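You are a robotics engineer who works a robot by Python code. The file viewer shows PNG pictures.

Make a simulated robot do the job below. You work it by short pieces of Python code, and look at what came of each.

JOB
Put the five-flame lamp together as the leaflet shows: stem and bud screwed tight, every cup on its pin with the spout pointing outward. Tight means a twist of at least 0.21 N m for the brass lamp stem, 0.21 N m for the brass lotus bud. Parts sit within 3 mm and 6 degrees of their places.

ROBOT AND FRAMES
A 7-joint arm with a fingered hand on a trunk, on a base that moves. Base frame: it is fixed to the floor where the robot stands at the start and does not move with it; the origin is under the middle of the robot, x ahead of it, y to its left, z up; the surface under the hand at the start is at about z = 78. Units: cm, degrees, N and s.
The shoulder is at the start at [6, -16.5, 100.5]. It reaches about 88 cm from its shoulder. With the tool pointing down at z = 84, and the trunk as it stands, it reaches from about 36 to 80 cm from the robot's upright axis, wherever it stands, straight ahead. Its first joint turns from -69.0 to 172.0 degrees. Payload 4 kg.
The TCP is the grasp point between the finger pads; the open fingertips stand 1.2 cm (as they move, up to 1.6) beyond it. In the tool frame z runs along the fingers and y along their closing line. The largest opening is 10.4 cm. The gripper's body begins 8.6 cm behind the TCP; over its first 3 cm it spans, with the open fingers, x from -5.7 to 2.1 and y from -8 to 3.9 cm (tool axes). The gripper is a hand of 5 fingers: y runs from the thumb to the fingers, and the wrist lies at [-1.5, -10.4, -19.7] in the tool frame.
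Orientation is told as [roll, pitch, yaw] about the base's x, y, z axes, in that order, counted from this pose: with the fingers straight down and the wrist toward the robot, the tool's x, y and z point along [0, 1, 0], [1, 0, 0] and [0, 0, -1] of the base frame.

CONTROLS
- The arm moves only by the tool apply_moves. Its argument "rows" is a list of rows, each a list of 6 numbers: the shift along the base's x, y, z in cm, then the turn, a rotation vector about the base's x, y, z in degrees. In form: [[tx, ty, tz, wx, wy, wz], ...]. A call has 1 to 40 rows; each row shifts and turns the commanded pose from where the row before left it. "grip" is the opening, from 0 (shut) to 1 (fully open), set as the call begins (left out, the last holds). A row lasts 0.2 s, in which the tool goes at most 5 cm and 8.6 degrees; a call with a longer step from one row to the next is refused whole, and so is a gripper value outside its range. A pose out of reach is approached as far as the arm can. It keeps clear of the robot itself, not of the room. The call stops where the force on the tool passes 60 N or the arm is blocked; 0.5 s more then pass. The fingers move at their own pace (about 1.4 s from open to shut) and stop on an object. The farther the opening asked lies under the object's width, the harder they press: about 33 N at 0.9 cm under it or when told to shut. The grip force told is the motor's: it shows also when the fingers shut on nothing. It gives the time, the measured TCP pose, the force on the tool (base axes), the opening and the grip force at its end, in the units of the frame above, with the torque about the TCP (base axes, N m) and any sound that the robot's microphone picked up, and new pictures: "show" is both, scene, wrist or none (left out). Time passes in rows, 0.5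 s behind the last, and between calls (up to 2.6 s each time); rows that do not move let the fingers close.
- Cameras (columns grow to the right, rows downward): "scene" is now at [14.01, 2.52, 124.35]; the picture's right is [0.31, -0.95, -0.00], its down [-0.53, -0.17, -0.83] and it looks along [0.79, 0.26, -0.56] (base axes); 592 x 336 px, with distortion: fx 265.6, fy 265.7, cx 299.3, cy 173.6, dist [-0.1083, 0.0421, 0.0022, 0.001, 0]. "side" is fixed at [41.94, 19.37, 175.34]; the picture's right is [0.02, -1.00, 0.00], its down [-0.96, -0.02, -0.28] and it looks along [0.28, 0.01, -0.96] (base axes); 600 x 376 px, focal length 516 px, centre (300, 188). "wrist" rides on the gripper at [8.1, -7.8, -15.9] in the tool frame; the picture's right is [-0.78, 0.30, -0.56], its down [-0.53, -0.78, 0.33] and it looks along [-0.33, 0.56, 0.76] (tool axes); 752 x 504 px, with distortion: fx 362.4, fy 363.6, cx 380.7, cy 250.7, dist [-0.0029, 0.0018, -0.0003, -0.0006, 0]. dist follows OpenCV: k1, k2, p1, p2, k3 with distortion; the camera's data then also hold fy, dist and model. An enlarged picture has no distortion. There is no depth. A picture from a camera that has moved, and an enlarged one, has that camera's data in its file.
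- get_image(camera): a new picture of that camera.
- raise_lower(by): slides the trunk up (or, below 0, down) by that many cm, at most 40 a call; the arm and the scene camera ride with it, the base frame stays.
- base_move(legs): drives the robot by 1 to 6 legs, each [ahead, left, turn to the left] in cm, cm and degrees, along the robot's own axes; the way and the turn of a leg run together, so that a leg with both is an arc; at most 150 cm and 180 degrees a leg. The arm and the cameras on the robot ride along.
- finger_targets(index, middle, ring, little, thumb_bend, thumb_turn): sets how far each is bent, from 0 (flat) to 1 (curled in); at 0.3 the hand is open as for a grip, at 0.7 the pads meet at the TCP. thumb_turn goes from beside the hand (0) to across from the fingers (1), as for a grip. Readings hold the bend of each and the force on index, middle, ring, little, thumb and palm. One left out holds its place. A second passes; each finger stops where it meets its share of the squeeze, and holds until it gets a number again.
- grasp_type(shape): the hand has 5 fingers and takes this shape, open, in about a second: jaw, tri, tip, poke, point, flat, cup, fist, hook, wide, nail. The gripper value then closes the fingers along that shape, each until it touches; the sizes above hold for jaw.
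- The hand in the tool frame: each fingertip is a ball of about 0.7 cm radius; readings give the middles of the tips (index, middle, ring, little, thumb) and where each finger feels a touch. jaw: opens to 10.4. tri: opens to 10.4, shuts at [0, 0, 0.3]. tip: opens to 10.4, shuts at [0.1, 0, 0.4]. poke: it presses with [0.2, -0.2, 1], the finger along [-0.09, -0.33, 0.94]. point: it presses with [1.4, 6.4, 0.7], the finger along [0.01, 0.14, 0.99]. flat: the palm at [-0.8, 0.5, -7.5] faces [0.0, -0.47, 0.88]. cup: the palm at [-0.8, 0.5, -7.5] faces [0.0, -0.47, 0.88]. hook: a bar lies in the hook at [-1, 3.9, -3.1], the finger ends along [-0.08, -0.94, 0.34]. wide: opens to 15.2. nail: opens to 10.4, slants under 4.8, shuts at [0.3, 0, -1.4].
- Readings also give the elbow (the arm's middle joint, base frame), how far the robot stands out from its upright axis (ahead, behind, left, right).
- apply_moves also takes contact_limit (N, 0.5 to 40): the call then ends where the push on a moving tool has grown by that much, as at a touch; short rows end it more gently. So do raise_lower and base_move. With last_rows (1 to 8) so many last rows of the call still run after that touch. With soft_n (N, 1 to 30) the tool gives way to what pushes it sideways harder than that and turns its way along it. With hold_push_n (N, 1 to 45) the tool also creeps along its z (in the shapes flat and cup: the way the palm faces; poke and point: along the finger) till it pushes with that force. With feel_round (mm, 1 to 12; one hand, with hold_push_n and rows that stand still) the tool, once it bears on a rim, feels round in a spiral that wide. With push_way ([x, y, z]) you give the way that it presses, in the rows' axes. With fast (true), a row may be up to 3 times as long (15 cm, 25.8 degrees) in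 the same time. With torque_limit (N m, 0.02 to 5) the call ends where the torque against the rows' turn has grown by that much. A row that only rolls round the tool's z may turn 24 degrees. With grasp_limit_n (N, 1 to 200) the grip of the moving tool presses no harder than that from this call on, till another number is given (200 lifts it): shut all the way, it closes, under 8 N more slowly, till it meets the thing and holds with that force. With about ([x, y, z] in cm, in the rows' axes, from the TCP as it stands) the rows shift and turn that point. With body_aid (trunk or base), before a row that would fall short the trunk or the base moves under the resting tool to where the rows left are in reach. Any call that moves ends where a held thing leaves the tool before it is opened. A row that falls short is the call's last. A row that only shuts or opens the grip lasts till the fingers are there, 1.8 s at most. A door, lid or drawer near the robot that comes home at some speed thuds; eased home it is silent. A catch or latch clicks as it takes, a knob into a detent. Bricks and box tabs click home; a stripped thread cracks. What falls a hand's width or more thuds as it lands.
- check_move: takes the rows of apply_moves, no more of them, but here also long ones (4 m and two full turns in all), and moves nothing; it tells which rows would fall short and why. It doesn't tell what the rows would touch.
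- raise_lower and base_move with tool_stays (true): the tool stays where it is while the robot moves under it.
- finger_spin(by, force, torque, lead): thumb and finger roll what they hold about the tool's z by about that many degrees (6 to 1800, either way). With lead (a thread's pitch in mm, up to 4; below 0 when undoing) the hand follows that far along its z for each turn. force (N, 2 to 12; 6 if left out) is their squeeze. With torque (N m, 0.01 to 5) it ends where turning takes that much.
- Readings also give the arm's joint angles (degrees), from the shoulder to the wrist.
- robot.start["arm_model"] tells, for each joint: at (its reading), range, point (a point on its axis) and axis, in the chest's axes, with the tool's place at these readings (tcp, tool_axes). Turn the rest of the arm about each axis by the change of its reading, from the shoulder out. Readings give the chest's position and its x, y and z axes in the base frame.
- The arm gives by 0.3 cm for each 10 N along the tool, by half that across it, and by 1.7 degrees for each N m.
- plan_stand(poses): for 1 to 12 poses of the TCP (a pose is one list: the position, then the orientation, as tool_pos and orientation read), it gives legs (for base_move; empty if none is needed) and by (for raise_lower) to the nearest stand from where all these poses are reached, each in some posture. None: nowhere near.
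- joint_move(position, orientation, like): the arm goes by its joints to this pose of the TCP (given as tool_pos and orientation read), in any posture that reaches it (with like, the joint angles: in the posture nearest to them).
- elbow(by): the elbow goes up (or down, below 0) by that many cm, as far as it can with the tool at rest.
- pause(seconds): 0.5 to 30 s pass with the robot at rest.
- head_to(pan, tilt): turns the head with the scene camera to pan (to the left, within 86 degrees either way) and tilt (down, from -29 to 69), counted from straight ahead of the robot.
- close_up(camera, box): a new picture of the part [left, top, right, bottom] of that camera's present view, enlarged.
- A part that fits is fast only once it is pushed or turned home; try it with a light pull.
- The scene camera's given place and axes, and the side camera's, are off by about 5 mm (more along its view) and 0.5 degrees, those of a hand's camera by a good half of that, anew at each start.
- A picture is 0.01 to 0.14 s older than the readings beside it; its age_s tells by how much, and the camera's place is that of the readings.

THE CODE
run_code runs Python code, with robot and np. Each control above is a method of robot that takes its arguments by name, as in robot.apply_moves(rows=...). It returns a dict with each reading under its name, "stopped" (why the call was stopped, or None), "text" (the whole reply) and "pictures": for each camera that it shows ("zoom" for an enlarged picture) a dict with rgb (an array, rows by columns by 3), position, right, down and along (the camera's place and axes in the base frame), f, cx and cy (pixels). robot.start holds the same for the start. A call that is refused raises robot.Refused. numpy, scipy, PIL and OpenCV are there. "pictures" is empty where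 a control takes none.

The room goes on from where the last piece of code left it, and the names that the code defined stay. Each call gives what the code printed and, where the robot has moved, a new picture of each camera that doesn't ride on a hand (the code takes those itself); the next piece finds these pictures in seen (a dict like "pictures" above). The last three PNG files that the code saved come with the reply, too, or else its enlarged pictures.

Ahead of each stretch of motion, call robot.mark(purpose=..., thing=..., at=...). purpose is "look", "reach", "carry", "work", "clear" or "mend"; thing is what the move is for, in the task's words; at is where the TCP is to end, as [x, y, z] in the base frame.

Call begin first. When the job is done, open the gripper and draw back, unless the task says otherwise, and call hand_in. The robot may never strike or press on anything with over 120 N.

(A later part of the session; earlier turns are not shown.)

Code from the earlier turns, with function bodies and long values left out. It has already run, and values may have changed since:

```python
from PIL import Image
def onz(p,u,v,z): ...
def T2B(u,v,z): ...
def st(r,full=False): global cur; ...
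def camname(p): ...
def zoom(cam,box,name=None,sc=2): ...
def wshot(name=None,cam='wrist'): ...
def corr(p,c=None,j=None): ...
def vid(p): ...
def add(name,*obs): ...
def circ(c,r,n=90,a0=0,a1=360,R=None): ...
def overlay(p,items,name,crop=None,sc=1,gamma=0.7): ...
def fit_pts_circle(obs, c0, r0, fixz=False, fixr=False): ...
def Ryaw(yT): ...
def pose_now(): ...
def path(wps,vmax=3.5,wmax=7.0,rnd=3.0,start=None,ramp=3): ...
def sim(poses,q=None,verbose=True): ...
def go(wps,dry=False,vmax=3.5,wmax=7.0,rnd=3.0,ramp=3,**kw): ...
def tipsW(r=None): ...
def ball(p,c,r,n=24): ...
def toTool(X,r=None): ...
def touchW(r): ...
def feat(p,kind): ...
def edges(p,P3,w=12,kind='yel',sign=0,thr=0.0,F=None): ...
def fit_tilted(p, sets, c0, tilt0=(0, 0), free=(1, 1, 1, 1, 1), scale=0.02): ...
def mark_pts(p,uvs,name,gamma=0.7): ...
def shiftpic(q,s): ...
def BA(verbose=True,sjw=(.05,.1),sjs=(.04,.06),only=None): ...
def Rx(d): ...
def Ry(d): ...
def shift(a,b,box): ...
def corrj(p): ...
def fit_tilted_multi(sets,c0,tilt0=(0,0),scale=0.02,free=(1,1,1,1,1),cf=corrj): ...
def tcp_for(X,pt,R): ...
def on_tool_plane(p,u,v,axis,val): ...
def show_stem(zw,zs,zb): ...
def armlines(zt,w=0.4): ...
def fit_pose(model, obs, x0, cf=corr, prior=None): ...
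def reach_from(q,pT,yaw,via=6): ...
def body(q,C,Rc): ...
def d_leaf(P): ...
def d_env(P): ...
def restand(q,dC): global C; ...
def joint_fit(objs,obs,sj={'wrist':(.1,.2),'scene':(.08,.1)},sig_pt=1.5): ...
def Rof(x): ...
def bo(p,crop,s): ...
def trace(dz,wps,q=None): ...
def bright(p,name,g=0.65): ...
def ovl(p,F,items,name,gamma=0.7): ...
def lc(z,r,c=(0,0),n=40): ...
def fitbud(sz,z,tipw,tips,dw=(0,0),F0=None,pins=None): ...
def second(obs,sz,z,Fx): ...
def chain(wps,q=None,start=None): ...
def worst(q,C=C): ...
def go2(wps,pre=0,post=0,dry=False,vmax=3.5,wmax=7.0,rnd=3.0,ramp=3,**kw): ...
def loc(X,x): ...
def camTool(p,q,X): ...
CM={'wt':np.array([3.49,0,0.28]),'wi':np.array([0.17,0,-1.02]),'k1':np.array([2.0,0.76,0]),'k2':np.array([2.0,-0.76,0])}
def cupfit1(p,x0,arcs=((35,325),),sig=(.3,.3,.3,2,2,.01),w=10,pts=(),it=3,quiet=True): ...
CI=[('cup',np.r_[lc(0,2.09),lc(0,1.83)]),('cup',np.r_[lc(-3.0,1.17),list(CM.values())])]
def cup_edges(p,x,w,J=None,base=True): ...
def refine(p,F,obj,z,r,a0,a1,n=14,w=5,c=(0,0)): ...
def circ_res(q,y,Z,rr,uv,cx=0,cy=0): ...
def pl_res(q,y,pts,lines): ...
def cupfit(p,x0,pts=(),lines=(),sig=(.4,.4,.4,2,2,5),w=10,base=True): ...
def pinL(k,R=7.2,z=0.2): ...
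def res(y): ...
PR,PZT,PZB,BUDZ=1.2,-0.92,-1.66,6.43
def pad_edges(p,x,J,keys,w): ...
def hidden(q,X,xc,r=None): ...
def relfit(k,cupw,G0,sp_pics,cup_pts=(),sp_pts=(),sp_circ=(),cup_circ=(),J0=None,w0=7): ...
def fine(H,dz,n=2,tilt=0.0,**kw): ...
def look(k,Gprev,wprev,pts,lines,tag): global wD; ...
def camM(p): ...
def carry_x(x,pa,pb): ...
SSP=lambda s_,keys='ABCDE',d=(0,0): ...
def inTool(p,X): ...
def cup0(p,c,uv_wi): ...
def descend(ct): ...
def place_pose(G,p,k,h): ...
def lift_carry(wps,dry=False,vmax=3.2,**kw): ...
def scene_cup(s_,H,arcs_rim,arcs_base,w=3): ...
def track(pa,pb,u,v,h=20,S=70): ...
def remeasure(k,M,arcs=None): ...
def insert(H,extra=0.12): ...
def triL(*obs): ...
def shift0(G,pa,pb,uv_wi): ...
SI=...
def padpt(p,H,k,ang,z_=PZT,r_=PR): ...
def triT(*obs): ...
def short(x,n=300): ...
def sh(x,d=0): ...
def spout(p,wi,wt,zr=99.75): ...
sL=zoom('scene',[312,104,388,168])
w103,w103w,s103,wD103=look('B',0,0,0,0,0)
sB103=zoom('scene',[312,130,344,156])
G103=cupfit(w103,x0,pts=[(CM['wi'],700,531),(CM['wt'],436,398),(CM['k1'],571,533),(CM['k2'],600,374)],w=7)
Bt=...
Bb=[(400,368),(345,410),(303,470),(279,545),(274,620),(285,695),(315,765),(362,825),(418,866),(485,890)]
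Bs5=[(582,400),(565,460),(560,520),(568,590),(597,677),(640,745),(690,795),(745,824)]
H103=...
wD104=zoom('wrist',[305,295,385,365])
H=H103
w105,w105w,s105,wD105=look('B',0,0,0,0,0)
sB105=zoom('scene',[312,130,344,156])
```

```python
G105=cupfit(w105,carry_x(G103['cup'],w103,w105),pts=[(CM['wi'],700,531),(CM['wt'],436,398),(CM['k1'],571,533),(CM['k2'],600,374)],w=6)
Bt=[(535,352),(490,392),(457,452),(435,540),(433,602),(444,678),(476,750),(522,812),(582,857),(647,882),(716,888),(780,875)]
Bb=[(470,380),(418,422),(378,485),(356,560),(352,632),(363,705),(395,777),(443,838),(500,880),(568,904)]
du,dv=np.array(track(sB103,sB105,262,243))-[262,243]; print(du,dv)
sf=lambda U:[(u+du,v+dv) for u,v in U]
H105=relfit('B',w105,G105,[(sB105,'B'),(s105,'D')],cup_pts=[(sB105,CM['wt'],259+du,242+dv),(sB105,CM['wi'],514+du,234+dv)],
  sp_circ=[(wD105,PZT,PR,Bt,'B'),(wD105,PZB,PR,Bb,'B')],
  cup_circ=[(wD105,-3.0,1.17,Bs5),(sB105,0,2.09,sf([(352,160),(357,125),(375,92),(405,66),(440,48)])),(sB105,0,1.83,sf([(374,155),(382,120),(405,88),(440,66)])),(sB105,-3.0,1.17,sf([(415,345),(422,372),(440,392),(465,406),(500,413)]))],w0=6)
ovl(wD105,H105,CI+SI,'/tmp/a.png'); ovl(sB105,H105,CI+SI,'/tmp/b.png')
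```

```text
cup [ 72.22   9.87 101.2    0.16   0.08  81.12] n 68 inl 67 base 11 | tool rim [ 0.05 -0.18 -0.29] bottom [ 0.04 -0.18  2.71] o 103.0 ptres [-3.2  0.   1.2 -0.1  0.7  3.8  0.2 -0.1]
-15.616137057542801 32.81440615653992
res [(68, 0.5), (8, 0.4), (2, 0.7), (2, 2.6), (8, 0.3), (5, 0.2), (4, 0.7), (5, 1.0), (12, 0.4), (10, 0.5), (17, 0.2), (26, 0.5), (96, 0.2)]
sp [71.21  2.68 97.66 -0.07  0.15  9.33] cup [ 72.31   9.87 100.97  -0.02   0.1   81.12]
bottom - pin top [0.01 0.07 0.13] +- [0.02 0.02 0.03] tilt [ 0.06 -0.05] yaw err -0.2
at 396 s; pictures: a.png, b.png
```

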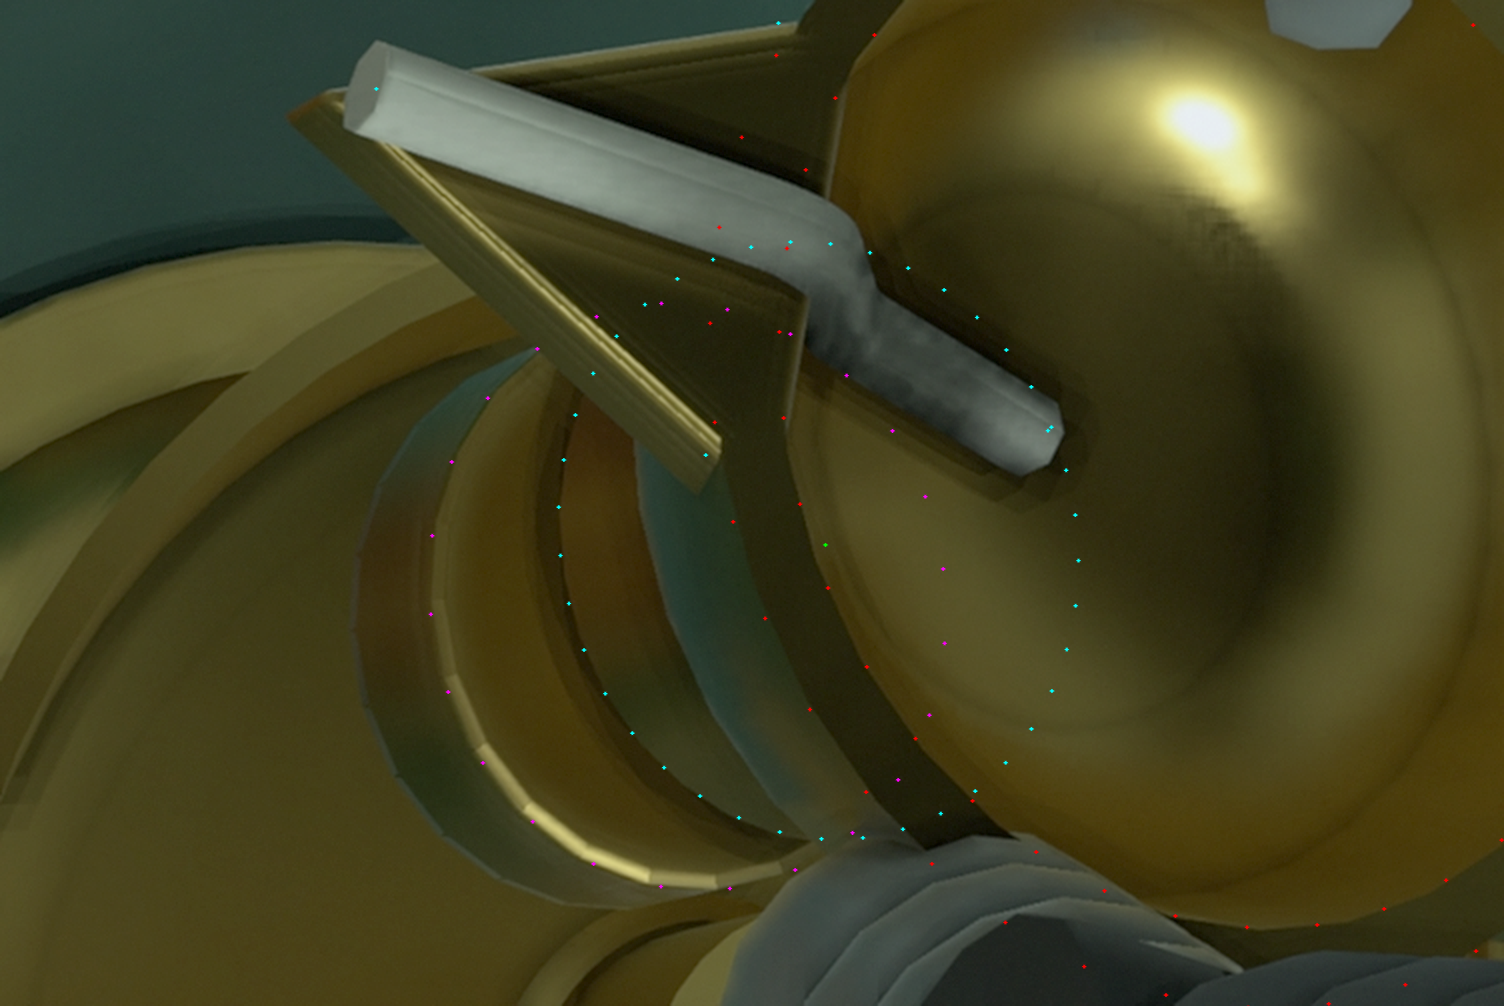

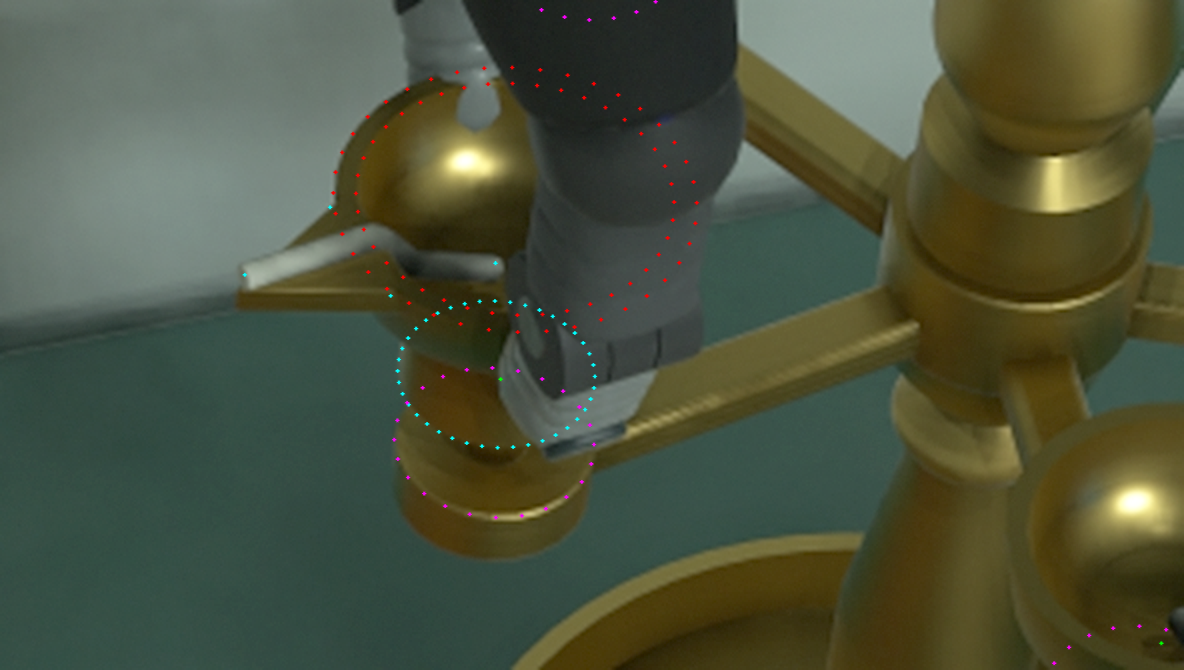

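```python
H=H105
r=insert(H,extra=0.10)
w106,w106w,s106,wD106=look('B',0,0,0,0,0); sB106=zoom('scene',[312,130,344,156])
bright(w106,'/tmp/a.png',0.7); bright(wD106,'/tmp/b.png',0.7); bright(sB106,'/tmp/c.png',0.7)
```

```text
t 398.4 stop None pos [72.45, 9.51, 99.58] T [65.12 33.15 99.58] ori [0.4, 0.2, -21.9] F [-0.6, 0.8, 1.6] M [0.03, 0.02, 0.0] gap 3.32 gf 6.3
   q [79.0, 50.4, -102.8, 88.6, 48.2, -45.3, 62.7] elbowT [ 30.24  14.77 131.48] ff [5.6, 0.0, 0.1, 0.0, 5.9, 0.0] clr 10.9
   extra {'touch': [[0.12, 1.83, 0.31], None, None, None, [-0.06, -1.94, 0.2]], "joints allow a turn about the tool's z of": [130.0, -20.0]}
at 398 s; pictures: scene, side, a.png, b.png, c.png
```

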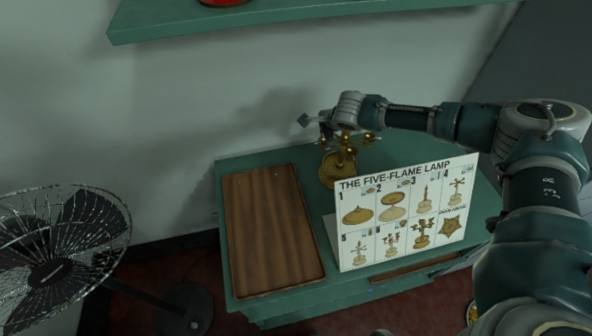

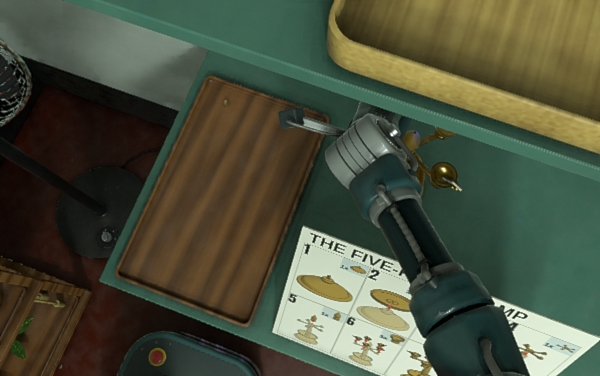

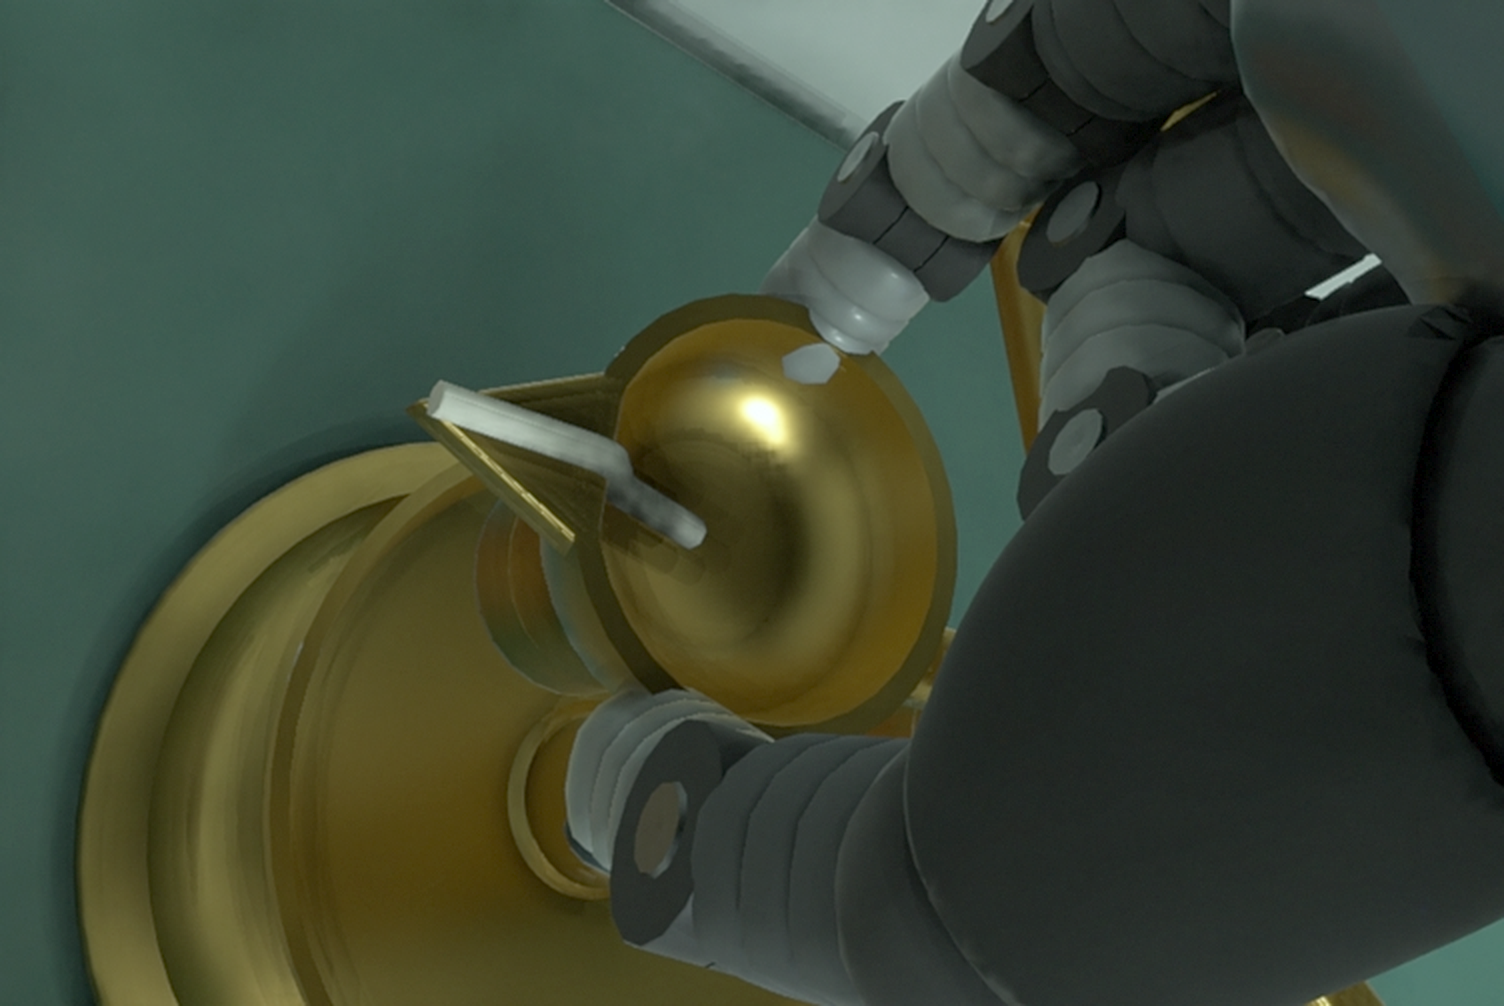

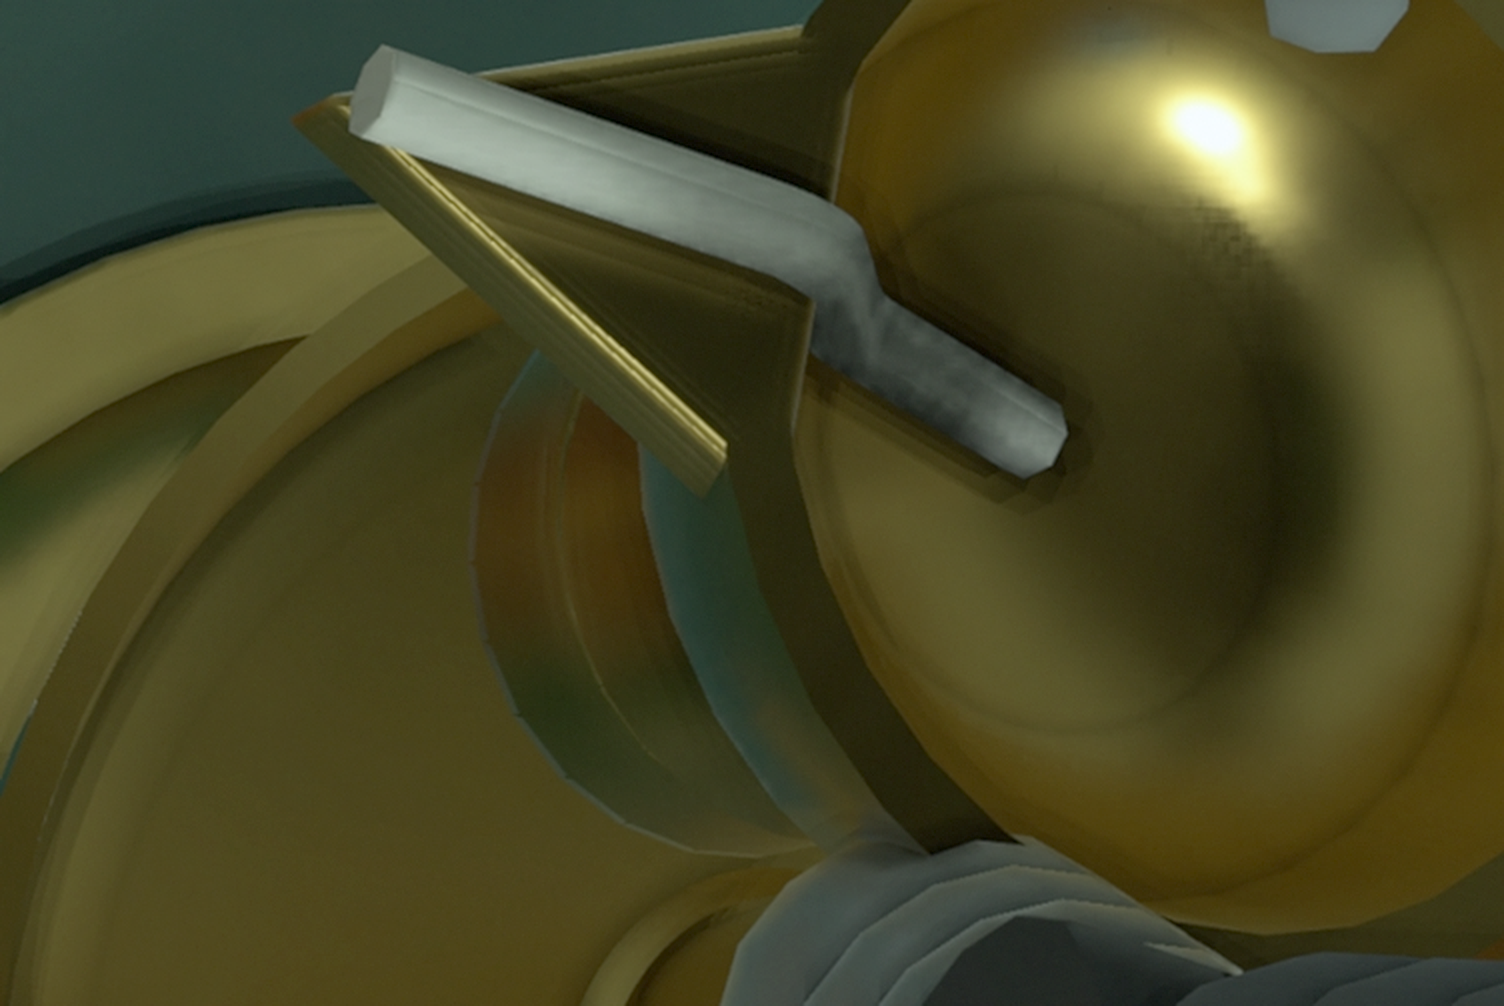

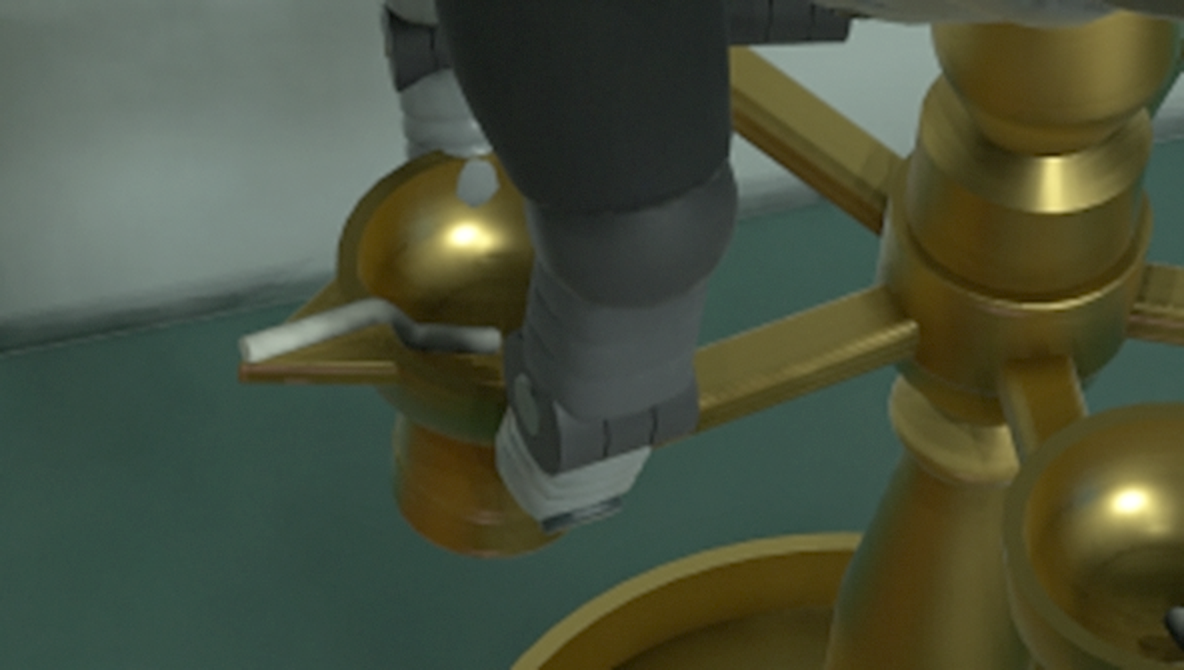

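```python
p0,_=pose_now()
robot.mark(purpose='clear',thing='cup',at=[float(p0[0]),float(p0[1]),float(p0[2]+8)])
r=st(robot.apply_moves(rows=[[0]*6]*2,grip=0.53))
w107,w107w,s107,wD107=look('B',0,0,0,0,0); sB107=zoom('scene',[312,130,344,156])
bright(w107,'/tmp/a.png',0.7); bright(s107,'/tmp/b.png',0.7); bright(sB107,'/tmp/c.png',0.7)
```

```text
t 400.2 stop None pos [72.4, 9.7, 99.57] T [65.01 33.31 99.57] ori [0.4, 0.2, -21.9] F [-0.1, 0.6, -0.4] M [0.0, 0.01, -0.03] gap 5.47 gf 0.1
   q [79.0, 50.4, -102.8, 88.6, 48.1, -45.3, 62.7] elbowT [ 30.24  14.77 131.48] ff [0.1, 0.0, 0.0, 0.1, 0.0, 0.0] clr 10.9
   extra {'mean force': [-0.06, 0.09, 0.4], "joints allow a turn about the tool's z of": [130.0, -20.0]}
at 400 s; pictures: scene, side, a.png, b.png, c.png
```

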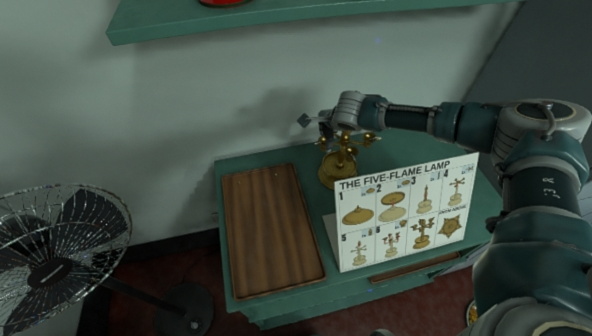

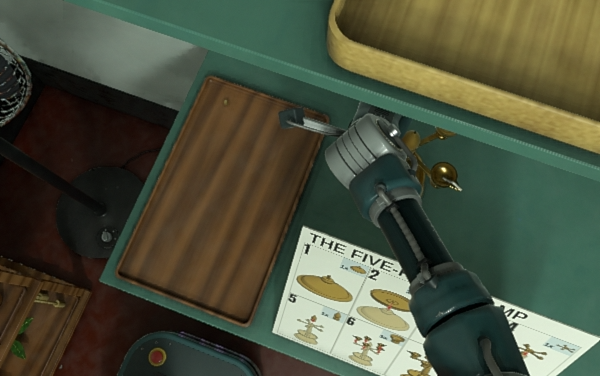

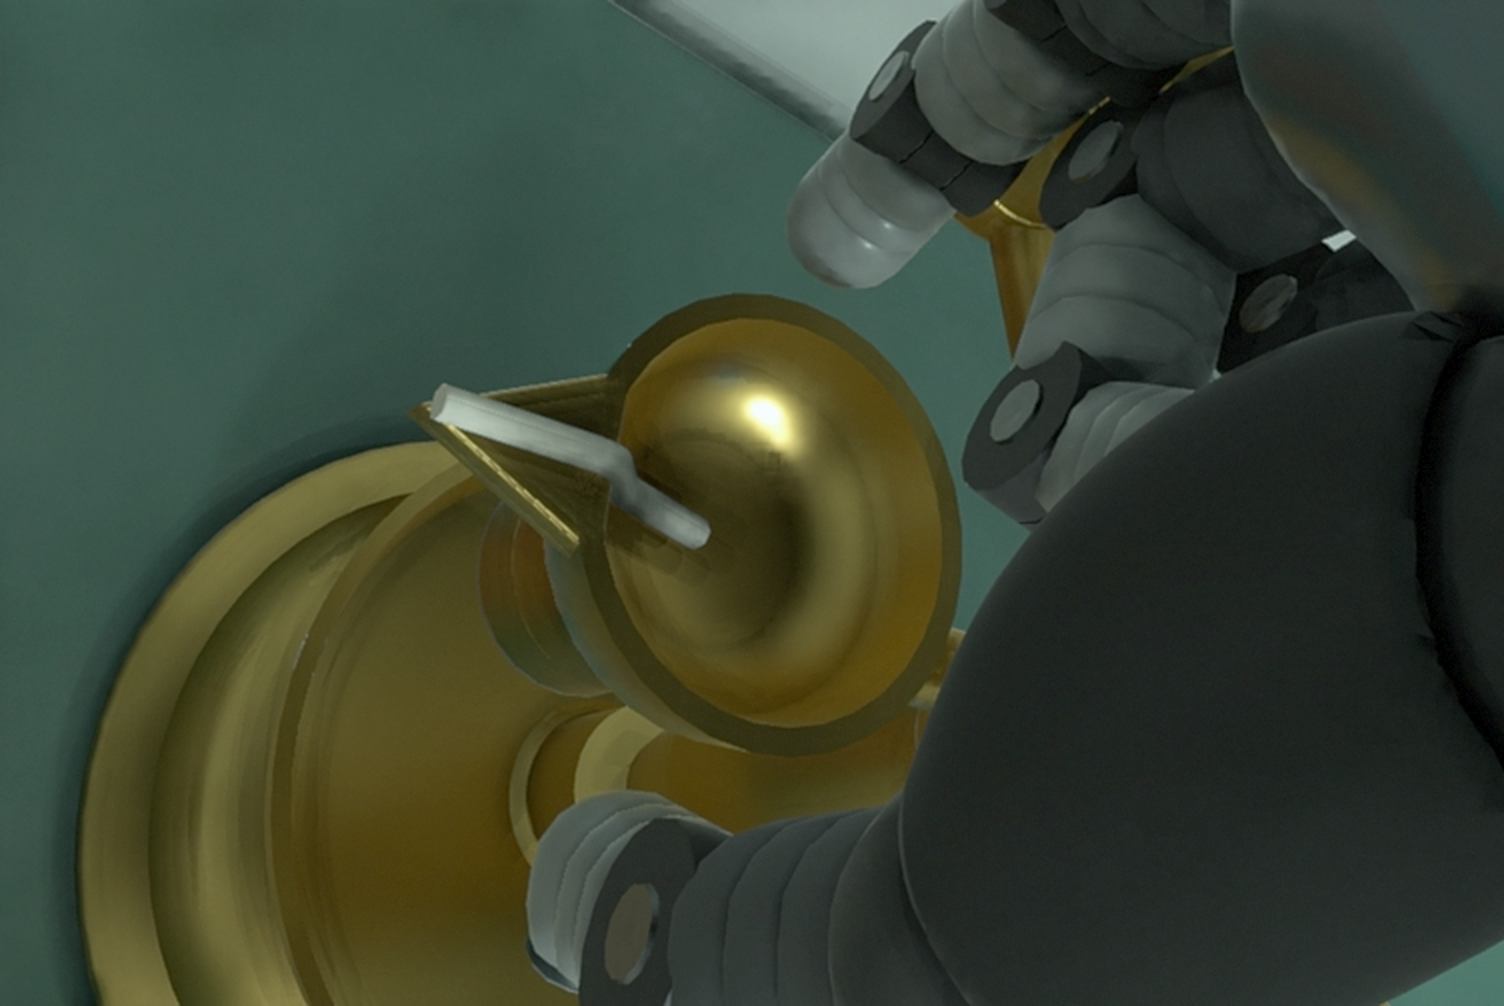

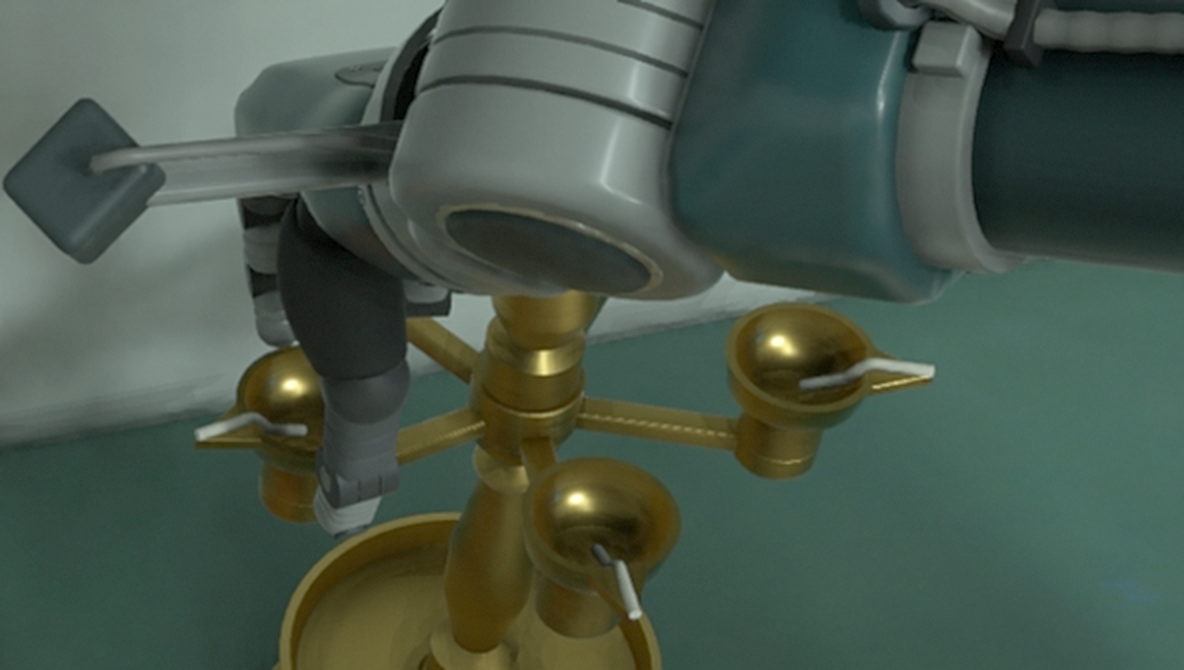

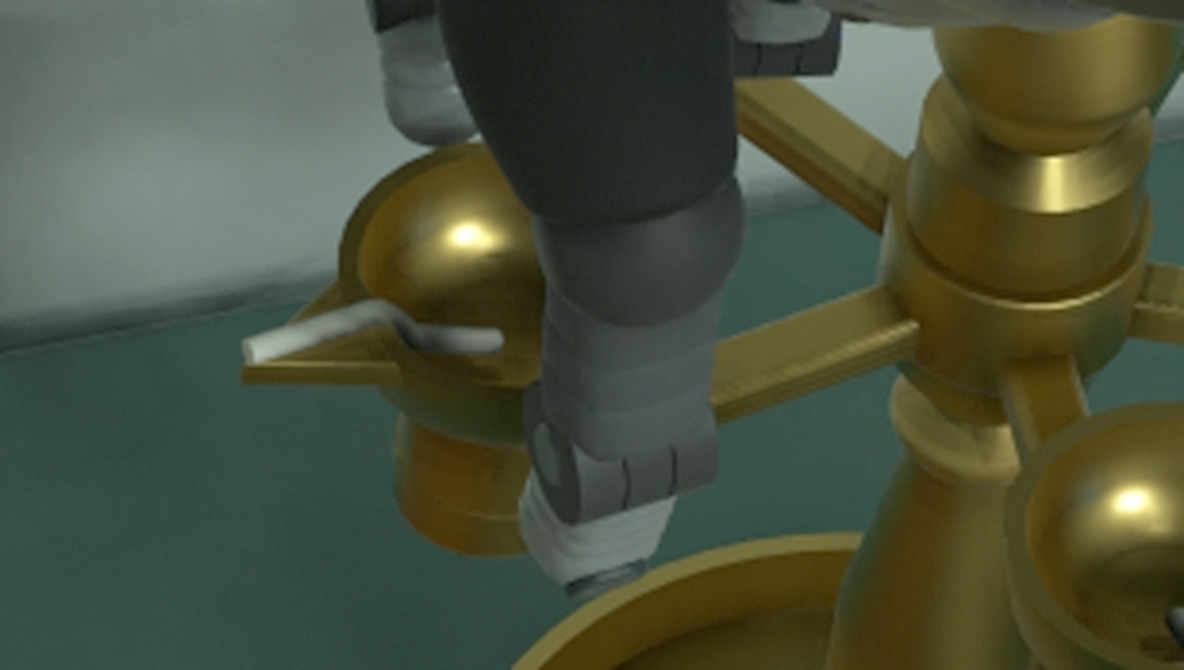

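```python
p0,R0_=pose_now(); end=T2B(48,54,110)
wps=[(p0+[0,0,9],None),(T2B(60,44,110),None),(end,None)]
rows,poses=path(wps,3.5,7,3,ramp=3); q_=sim(poses)
robot.mark(purpose='clear',thing='cup',at=[float(a) for a in end])
r=go2(wps,rnd=3)
sF=zoom('scene',[312,104,388,168]); bright(sF,'/tmp/a.png',0.7)
sdF=zoom('side',[335,105,475,220]); bright(sdF,'/tmp/b.png',0.7)
sF2=zoom('scene',[300,100,400,195]); bright(sF2,'/tmp/c.png',0.7)
```

```text
sim ok True clr [11.5 12.3 10.3  8.5  7.7  7.3  6.9  6.7  7.   7.8  9.1  9.8  9.5] q [  87.   36. -100.  127.   44.  -86.   98.] elbow [ 36.42  21.1  134.45]
13 rows; every row is in reach
sim ok True clr [11.5 12.3 10.3  8.5  7.7  7.3  6.9  6.7  7.   7.8  9.1  9.8  9.5] q [  87.   36. -100.  127.   44.  -86.   98.] elbow [ 36.42  21.1  134.45]
t 403.5 stop None pos [63.26, 34.72, 110.06] T [ 48.04  53.85 110.06] ori [0.4, 0.2, -21.9] F [0.6, 0.1, 0.1] M [0.02, -0.01, 0.0] gap 5.48 gf 0.0
   q [87.9, 35.8, -100.8, 126.9, 44.4, -85.6, 98.8] elbowT [ 36.3   21.17 134.87] ff [0.1, 0.0, 0.1, 0.0, 0.0, 0.0] clr 9.2
   extra {"joints allow a turn about the tool's z of": [80.0, -250.0]}
at 403 s; pictures: scene, side, a.png, b.png, c.png
```

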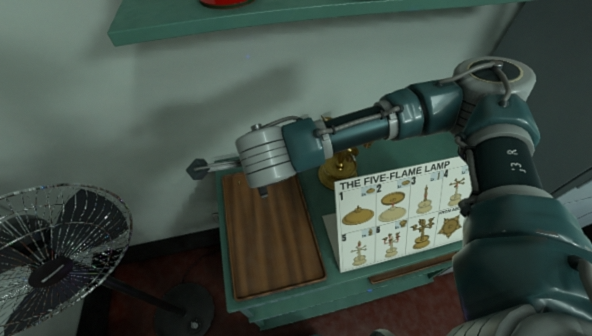

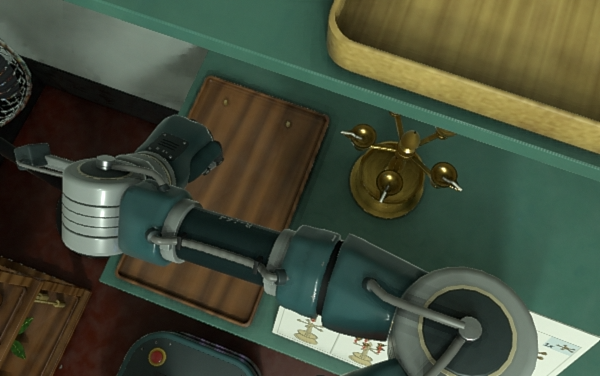

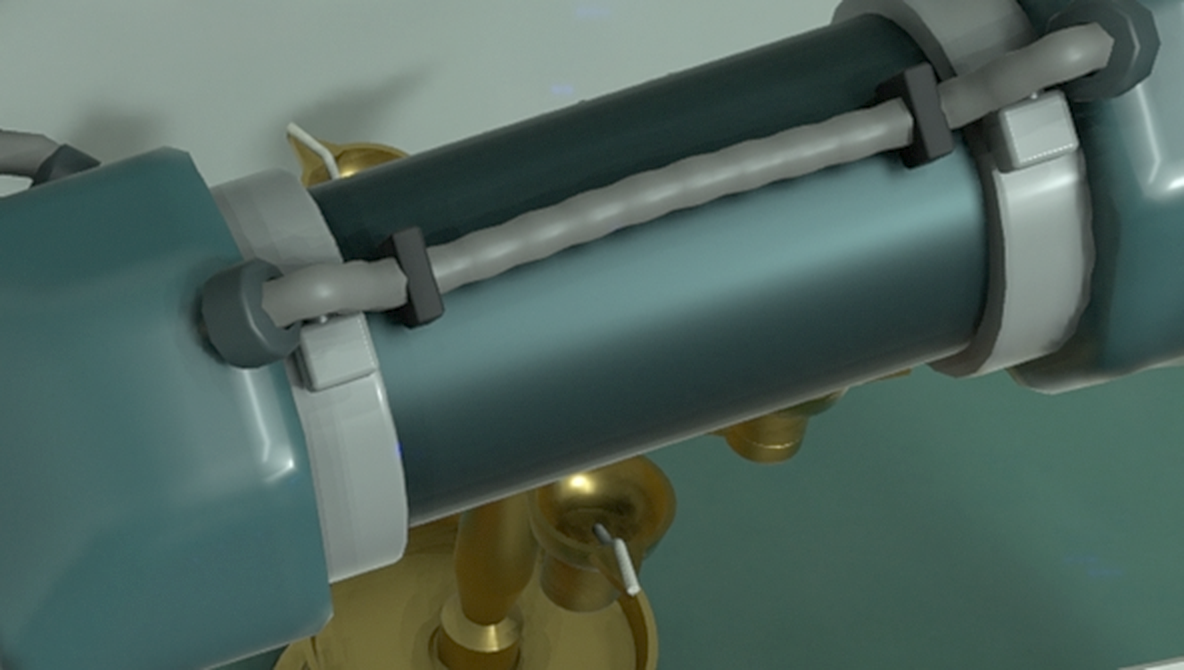

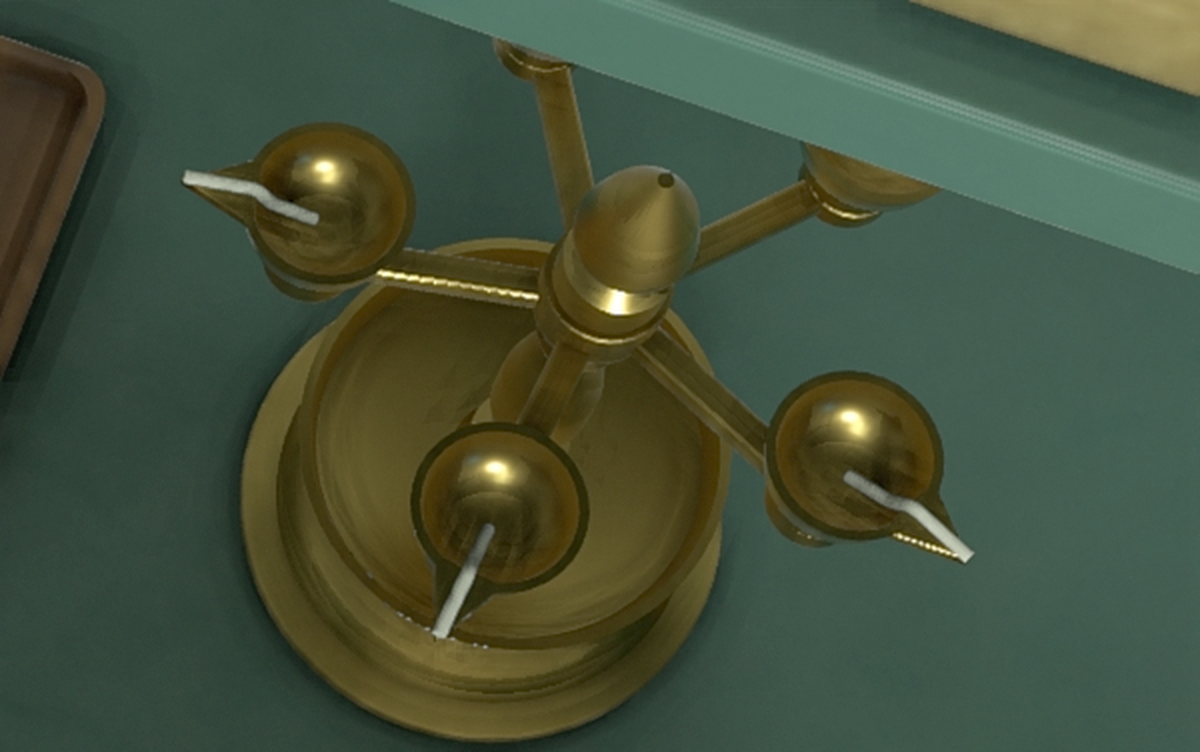

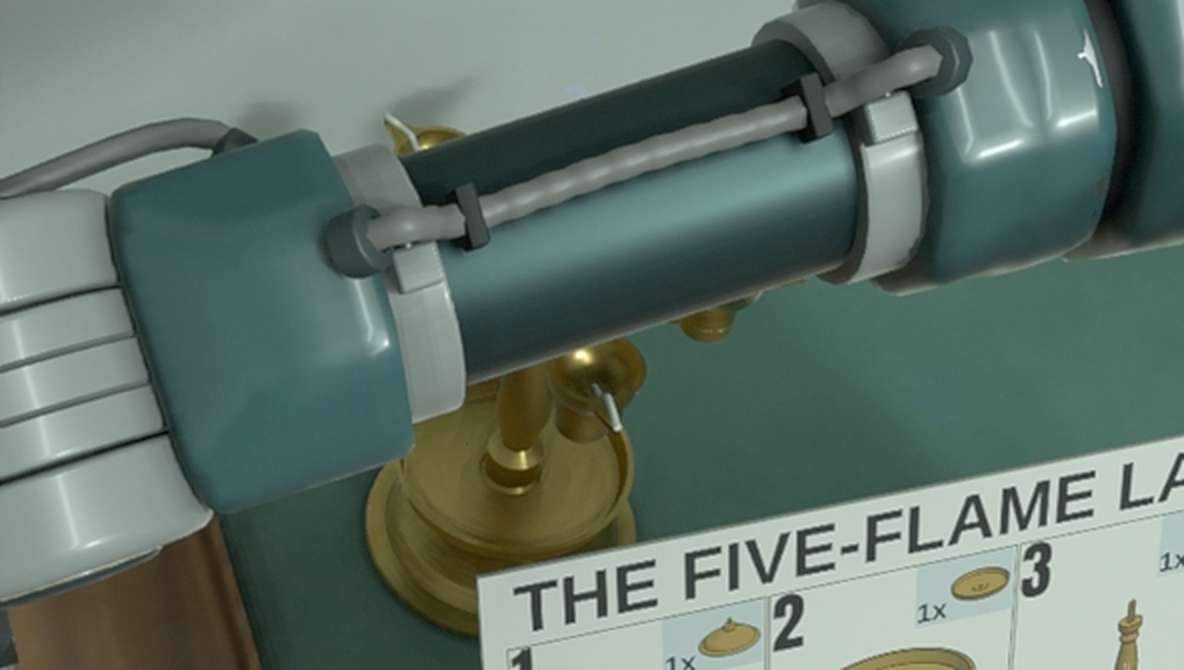

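```python
print('B',spout(sdF,(316,219),(185,177)),9.28+72)
print('C',spout(sdF,(489,528),(440,635)),9.28+144)
print('D',spout(sdF,(847,477),(968,556)),9.28+216-360)
print('A (sL)',spout(sL,(358,208),(289,125)),9.28,' E (sL)',spout(sL,(632,185),(677,92)),9.28-72)
print('A tip then/now',np.round(onz(corr(sL),289,125,100.03),2),np.round(onz(corr(sF),292,128,100.03),2))
wF=robot.get_image(camera='wrist')['pictures']['wrist']; Image.fromarray(wF['rgb']).save('/tmp/a.png')
t1=zoom('side',[200,75,330,150]); bright(t1,'/tmp/b.png',0.7)
lf=zoom('scene',[330,150,480,275]); bright(lf,'/tmp/c.png',0.9)
```

```text
B (81.8, array([72.22,  9.91, 98.66]), 3.32) 81.28
C (154.2, array([64.48,  5.94, 98.66]), 3.32) 153.28
D (-134.9, array([65.9 , -2.59, 98.66]), 3.25) -134.72
A (sL) (9.9, array([78.53,  3.79, 98.66]), 3.12) 9.28  E (sL) (-62.3, array([74.62, -4.03, 98.66]), 3.16) -62.72
A tip then/now [ 81.6    4.32 100.03] [ 81.59   4.28 100.03]
at 403 s; pictures: a.png, b.png, c.png
```

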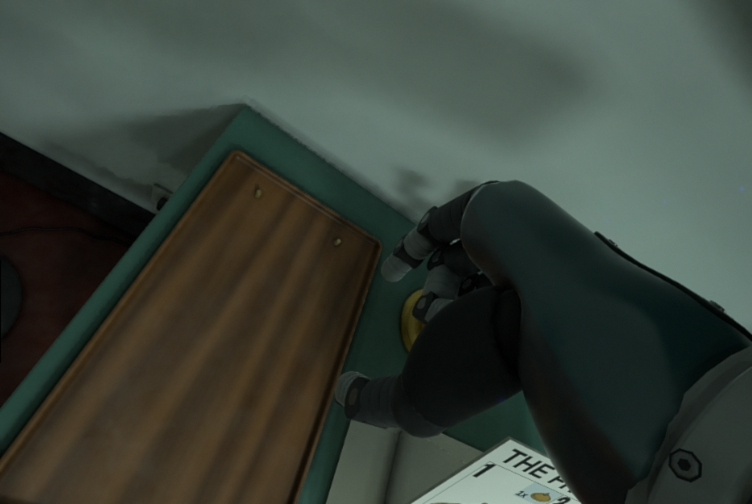

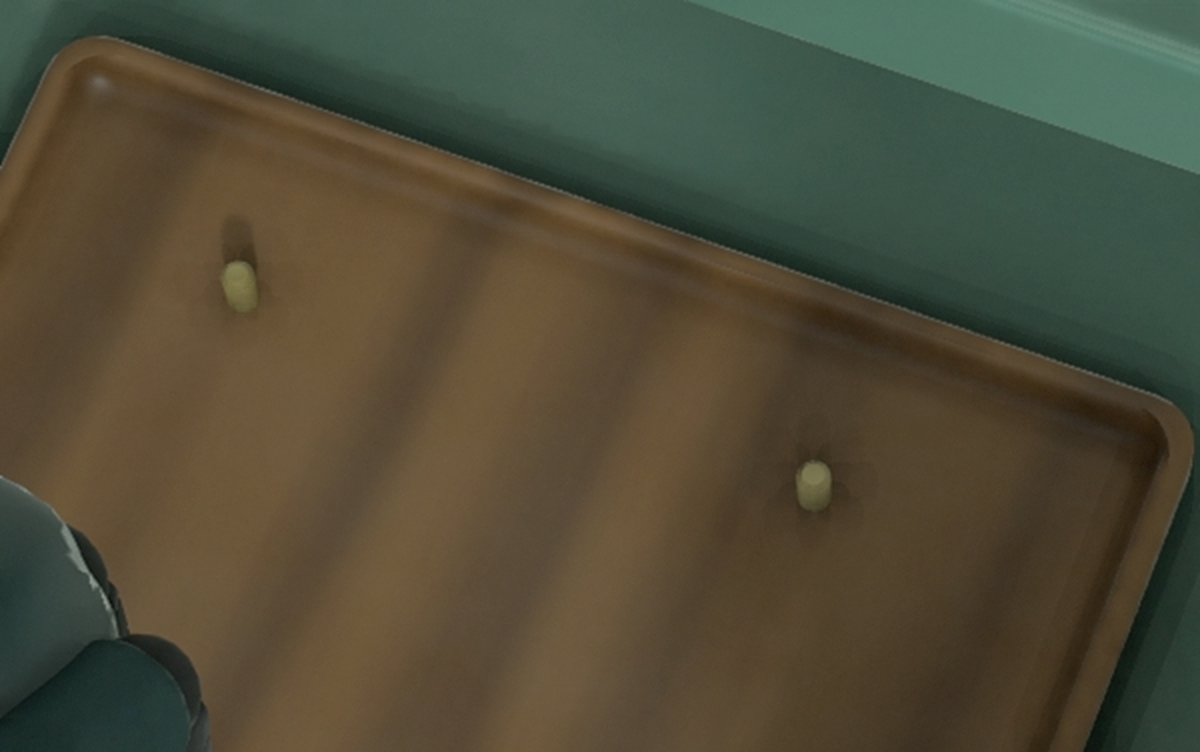

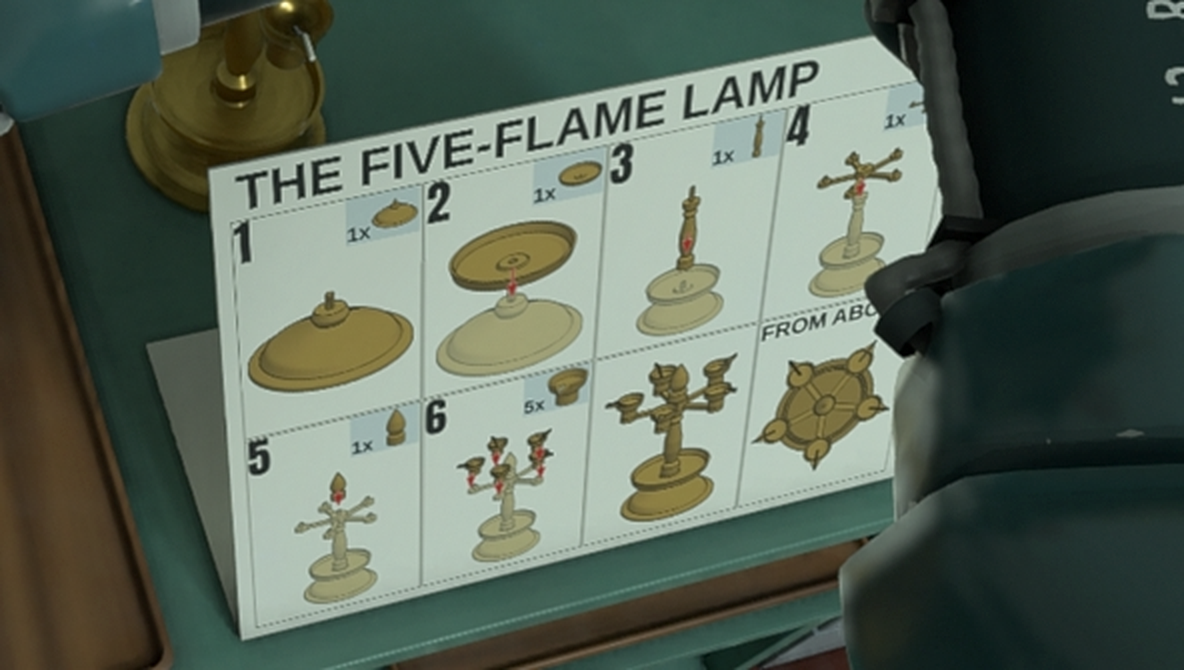

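Request:
hand_in()

```text
Handed in.
```

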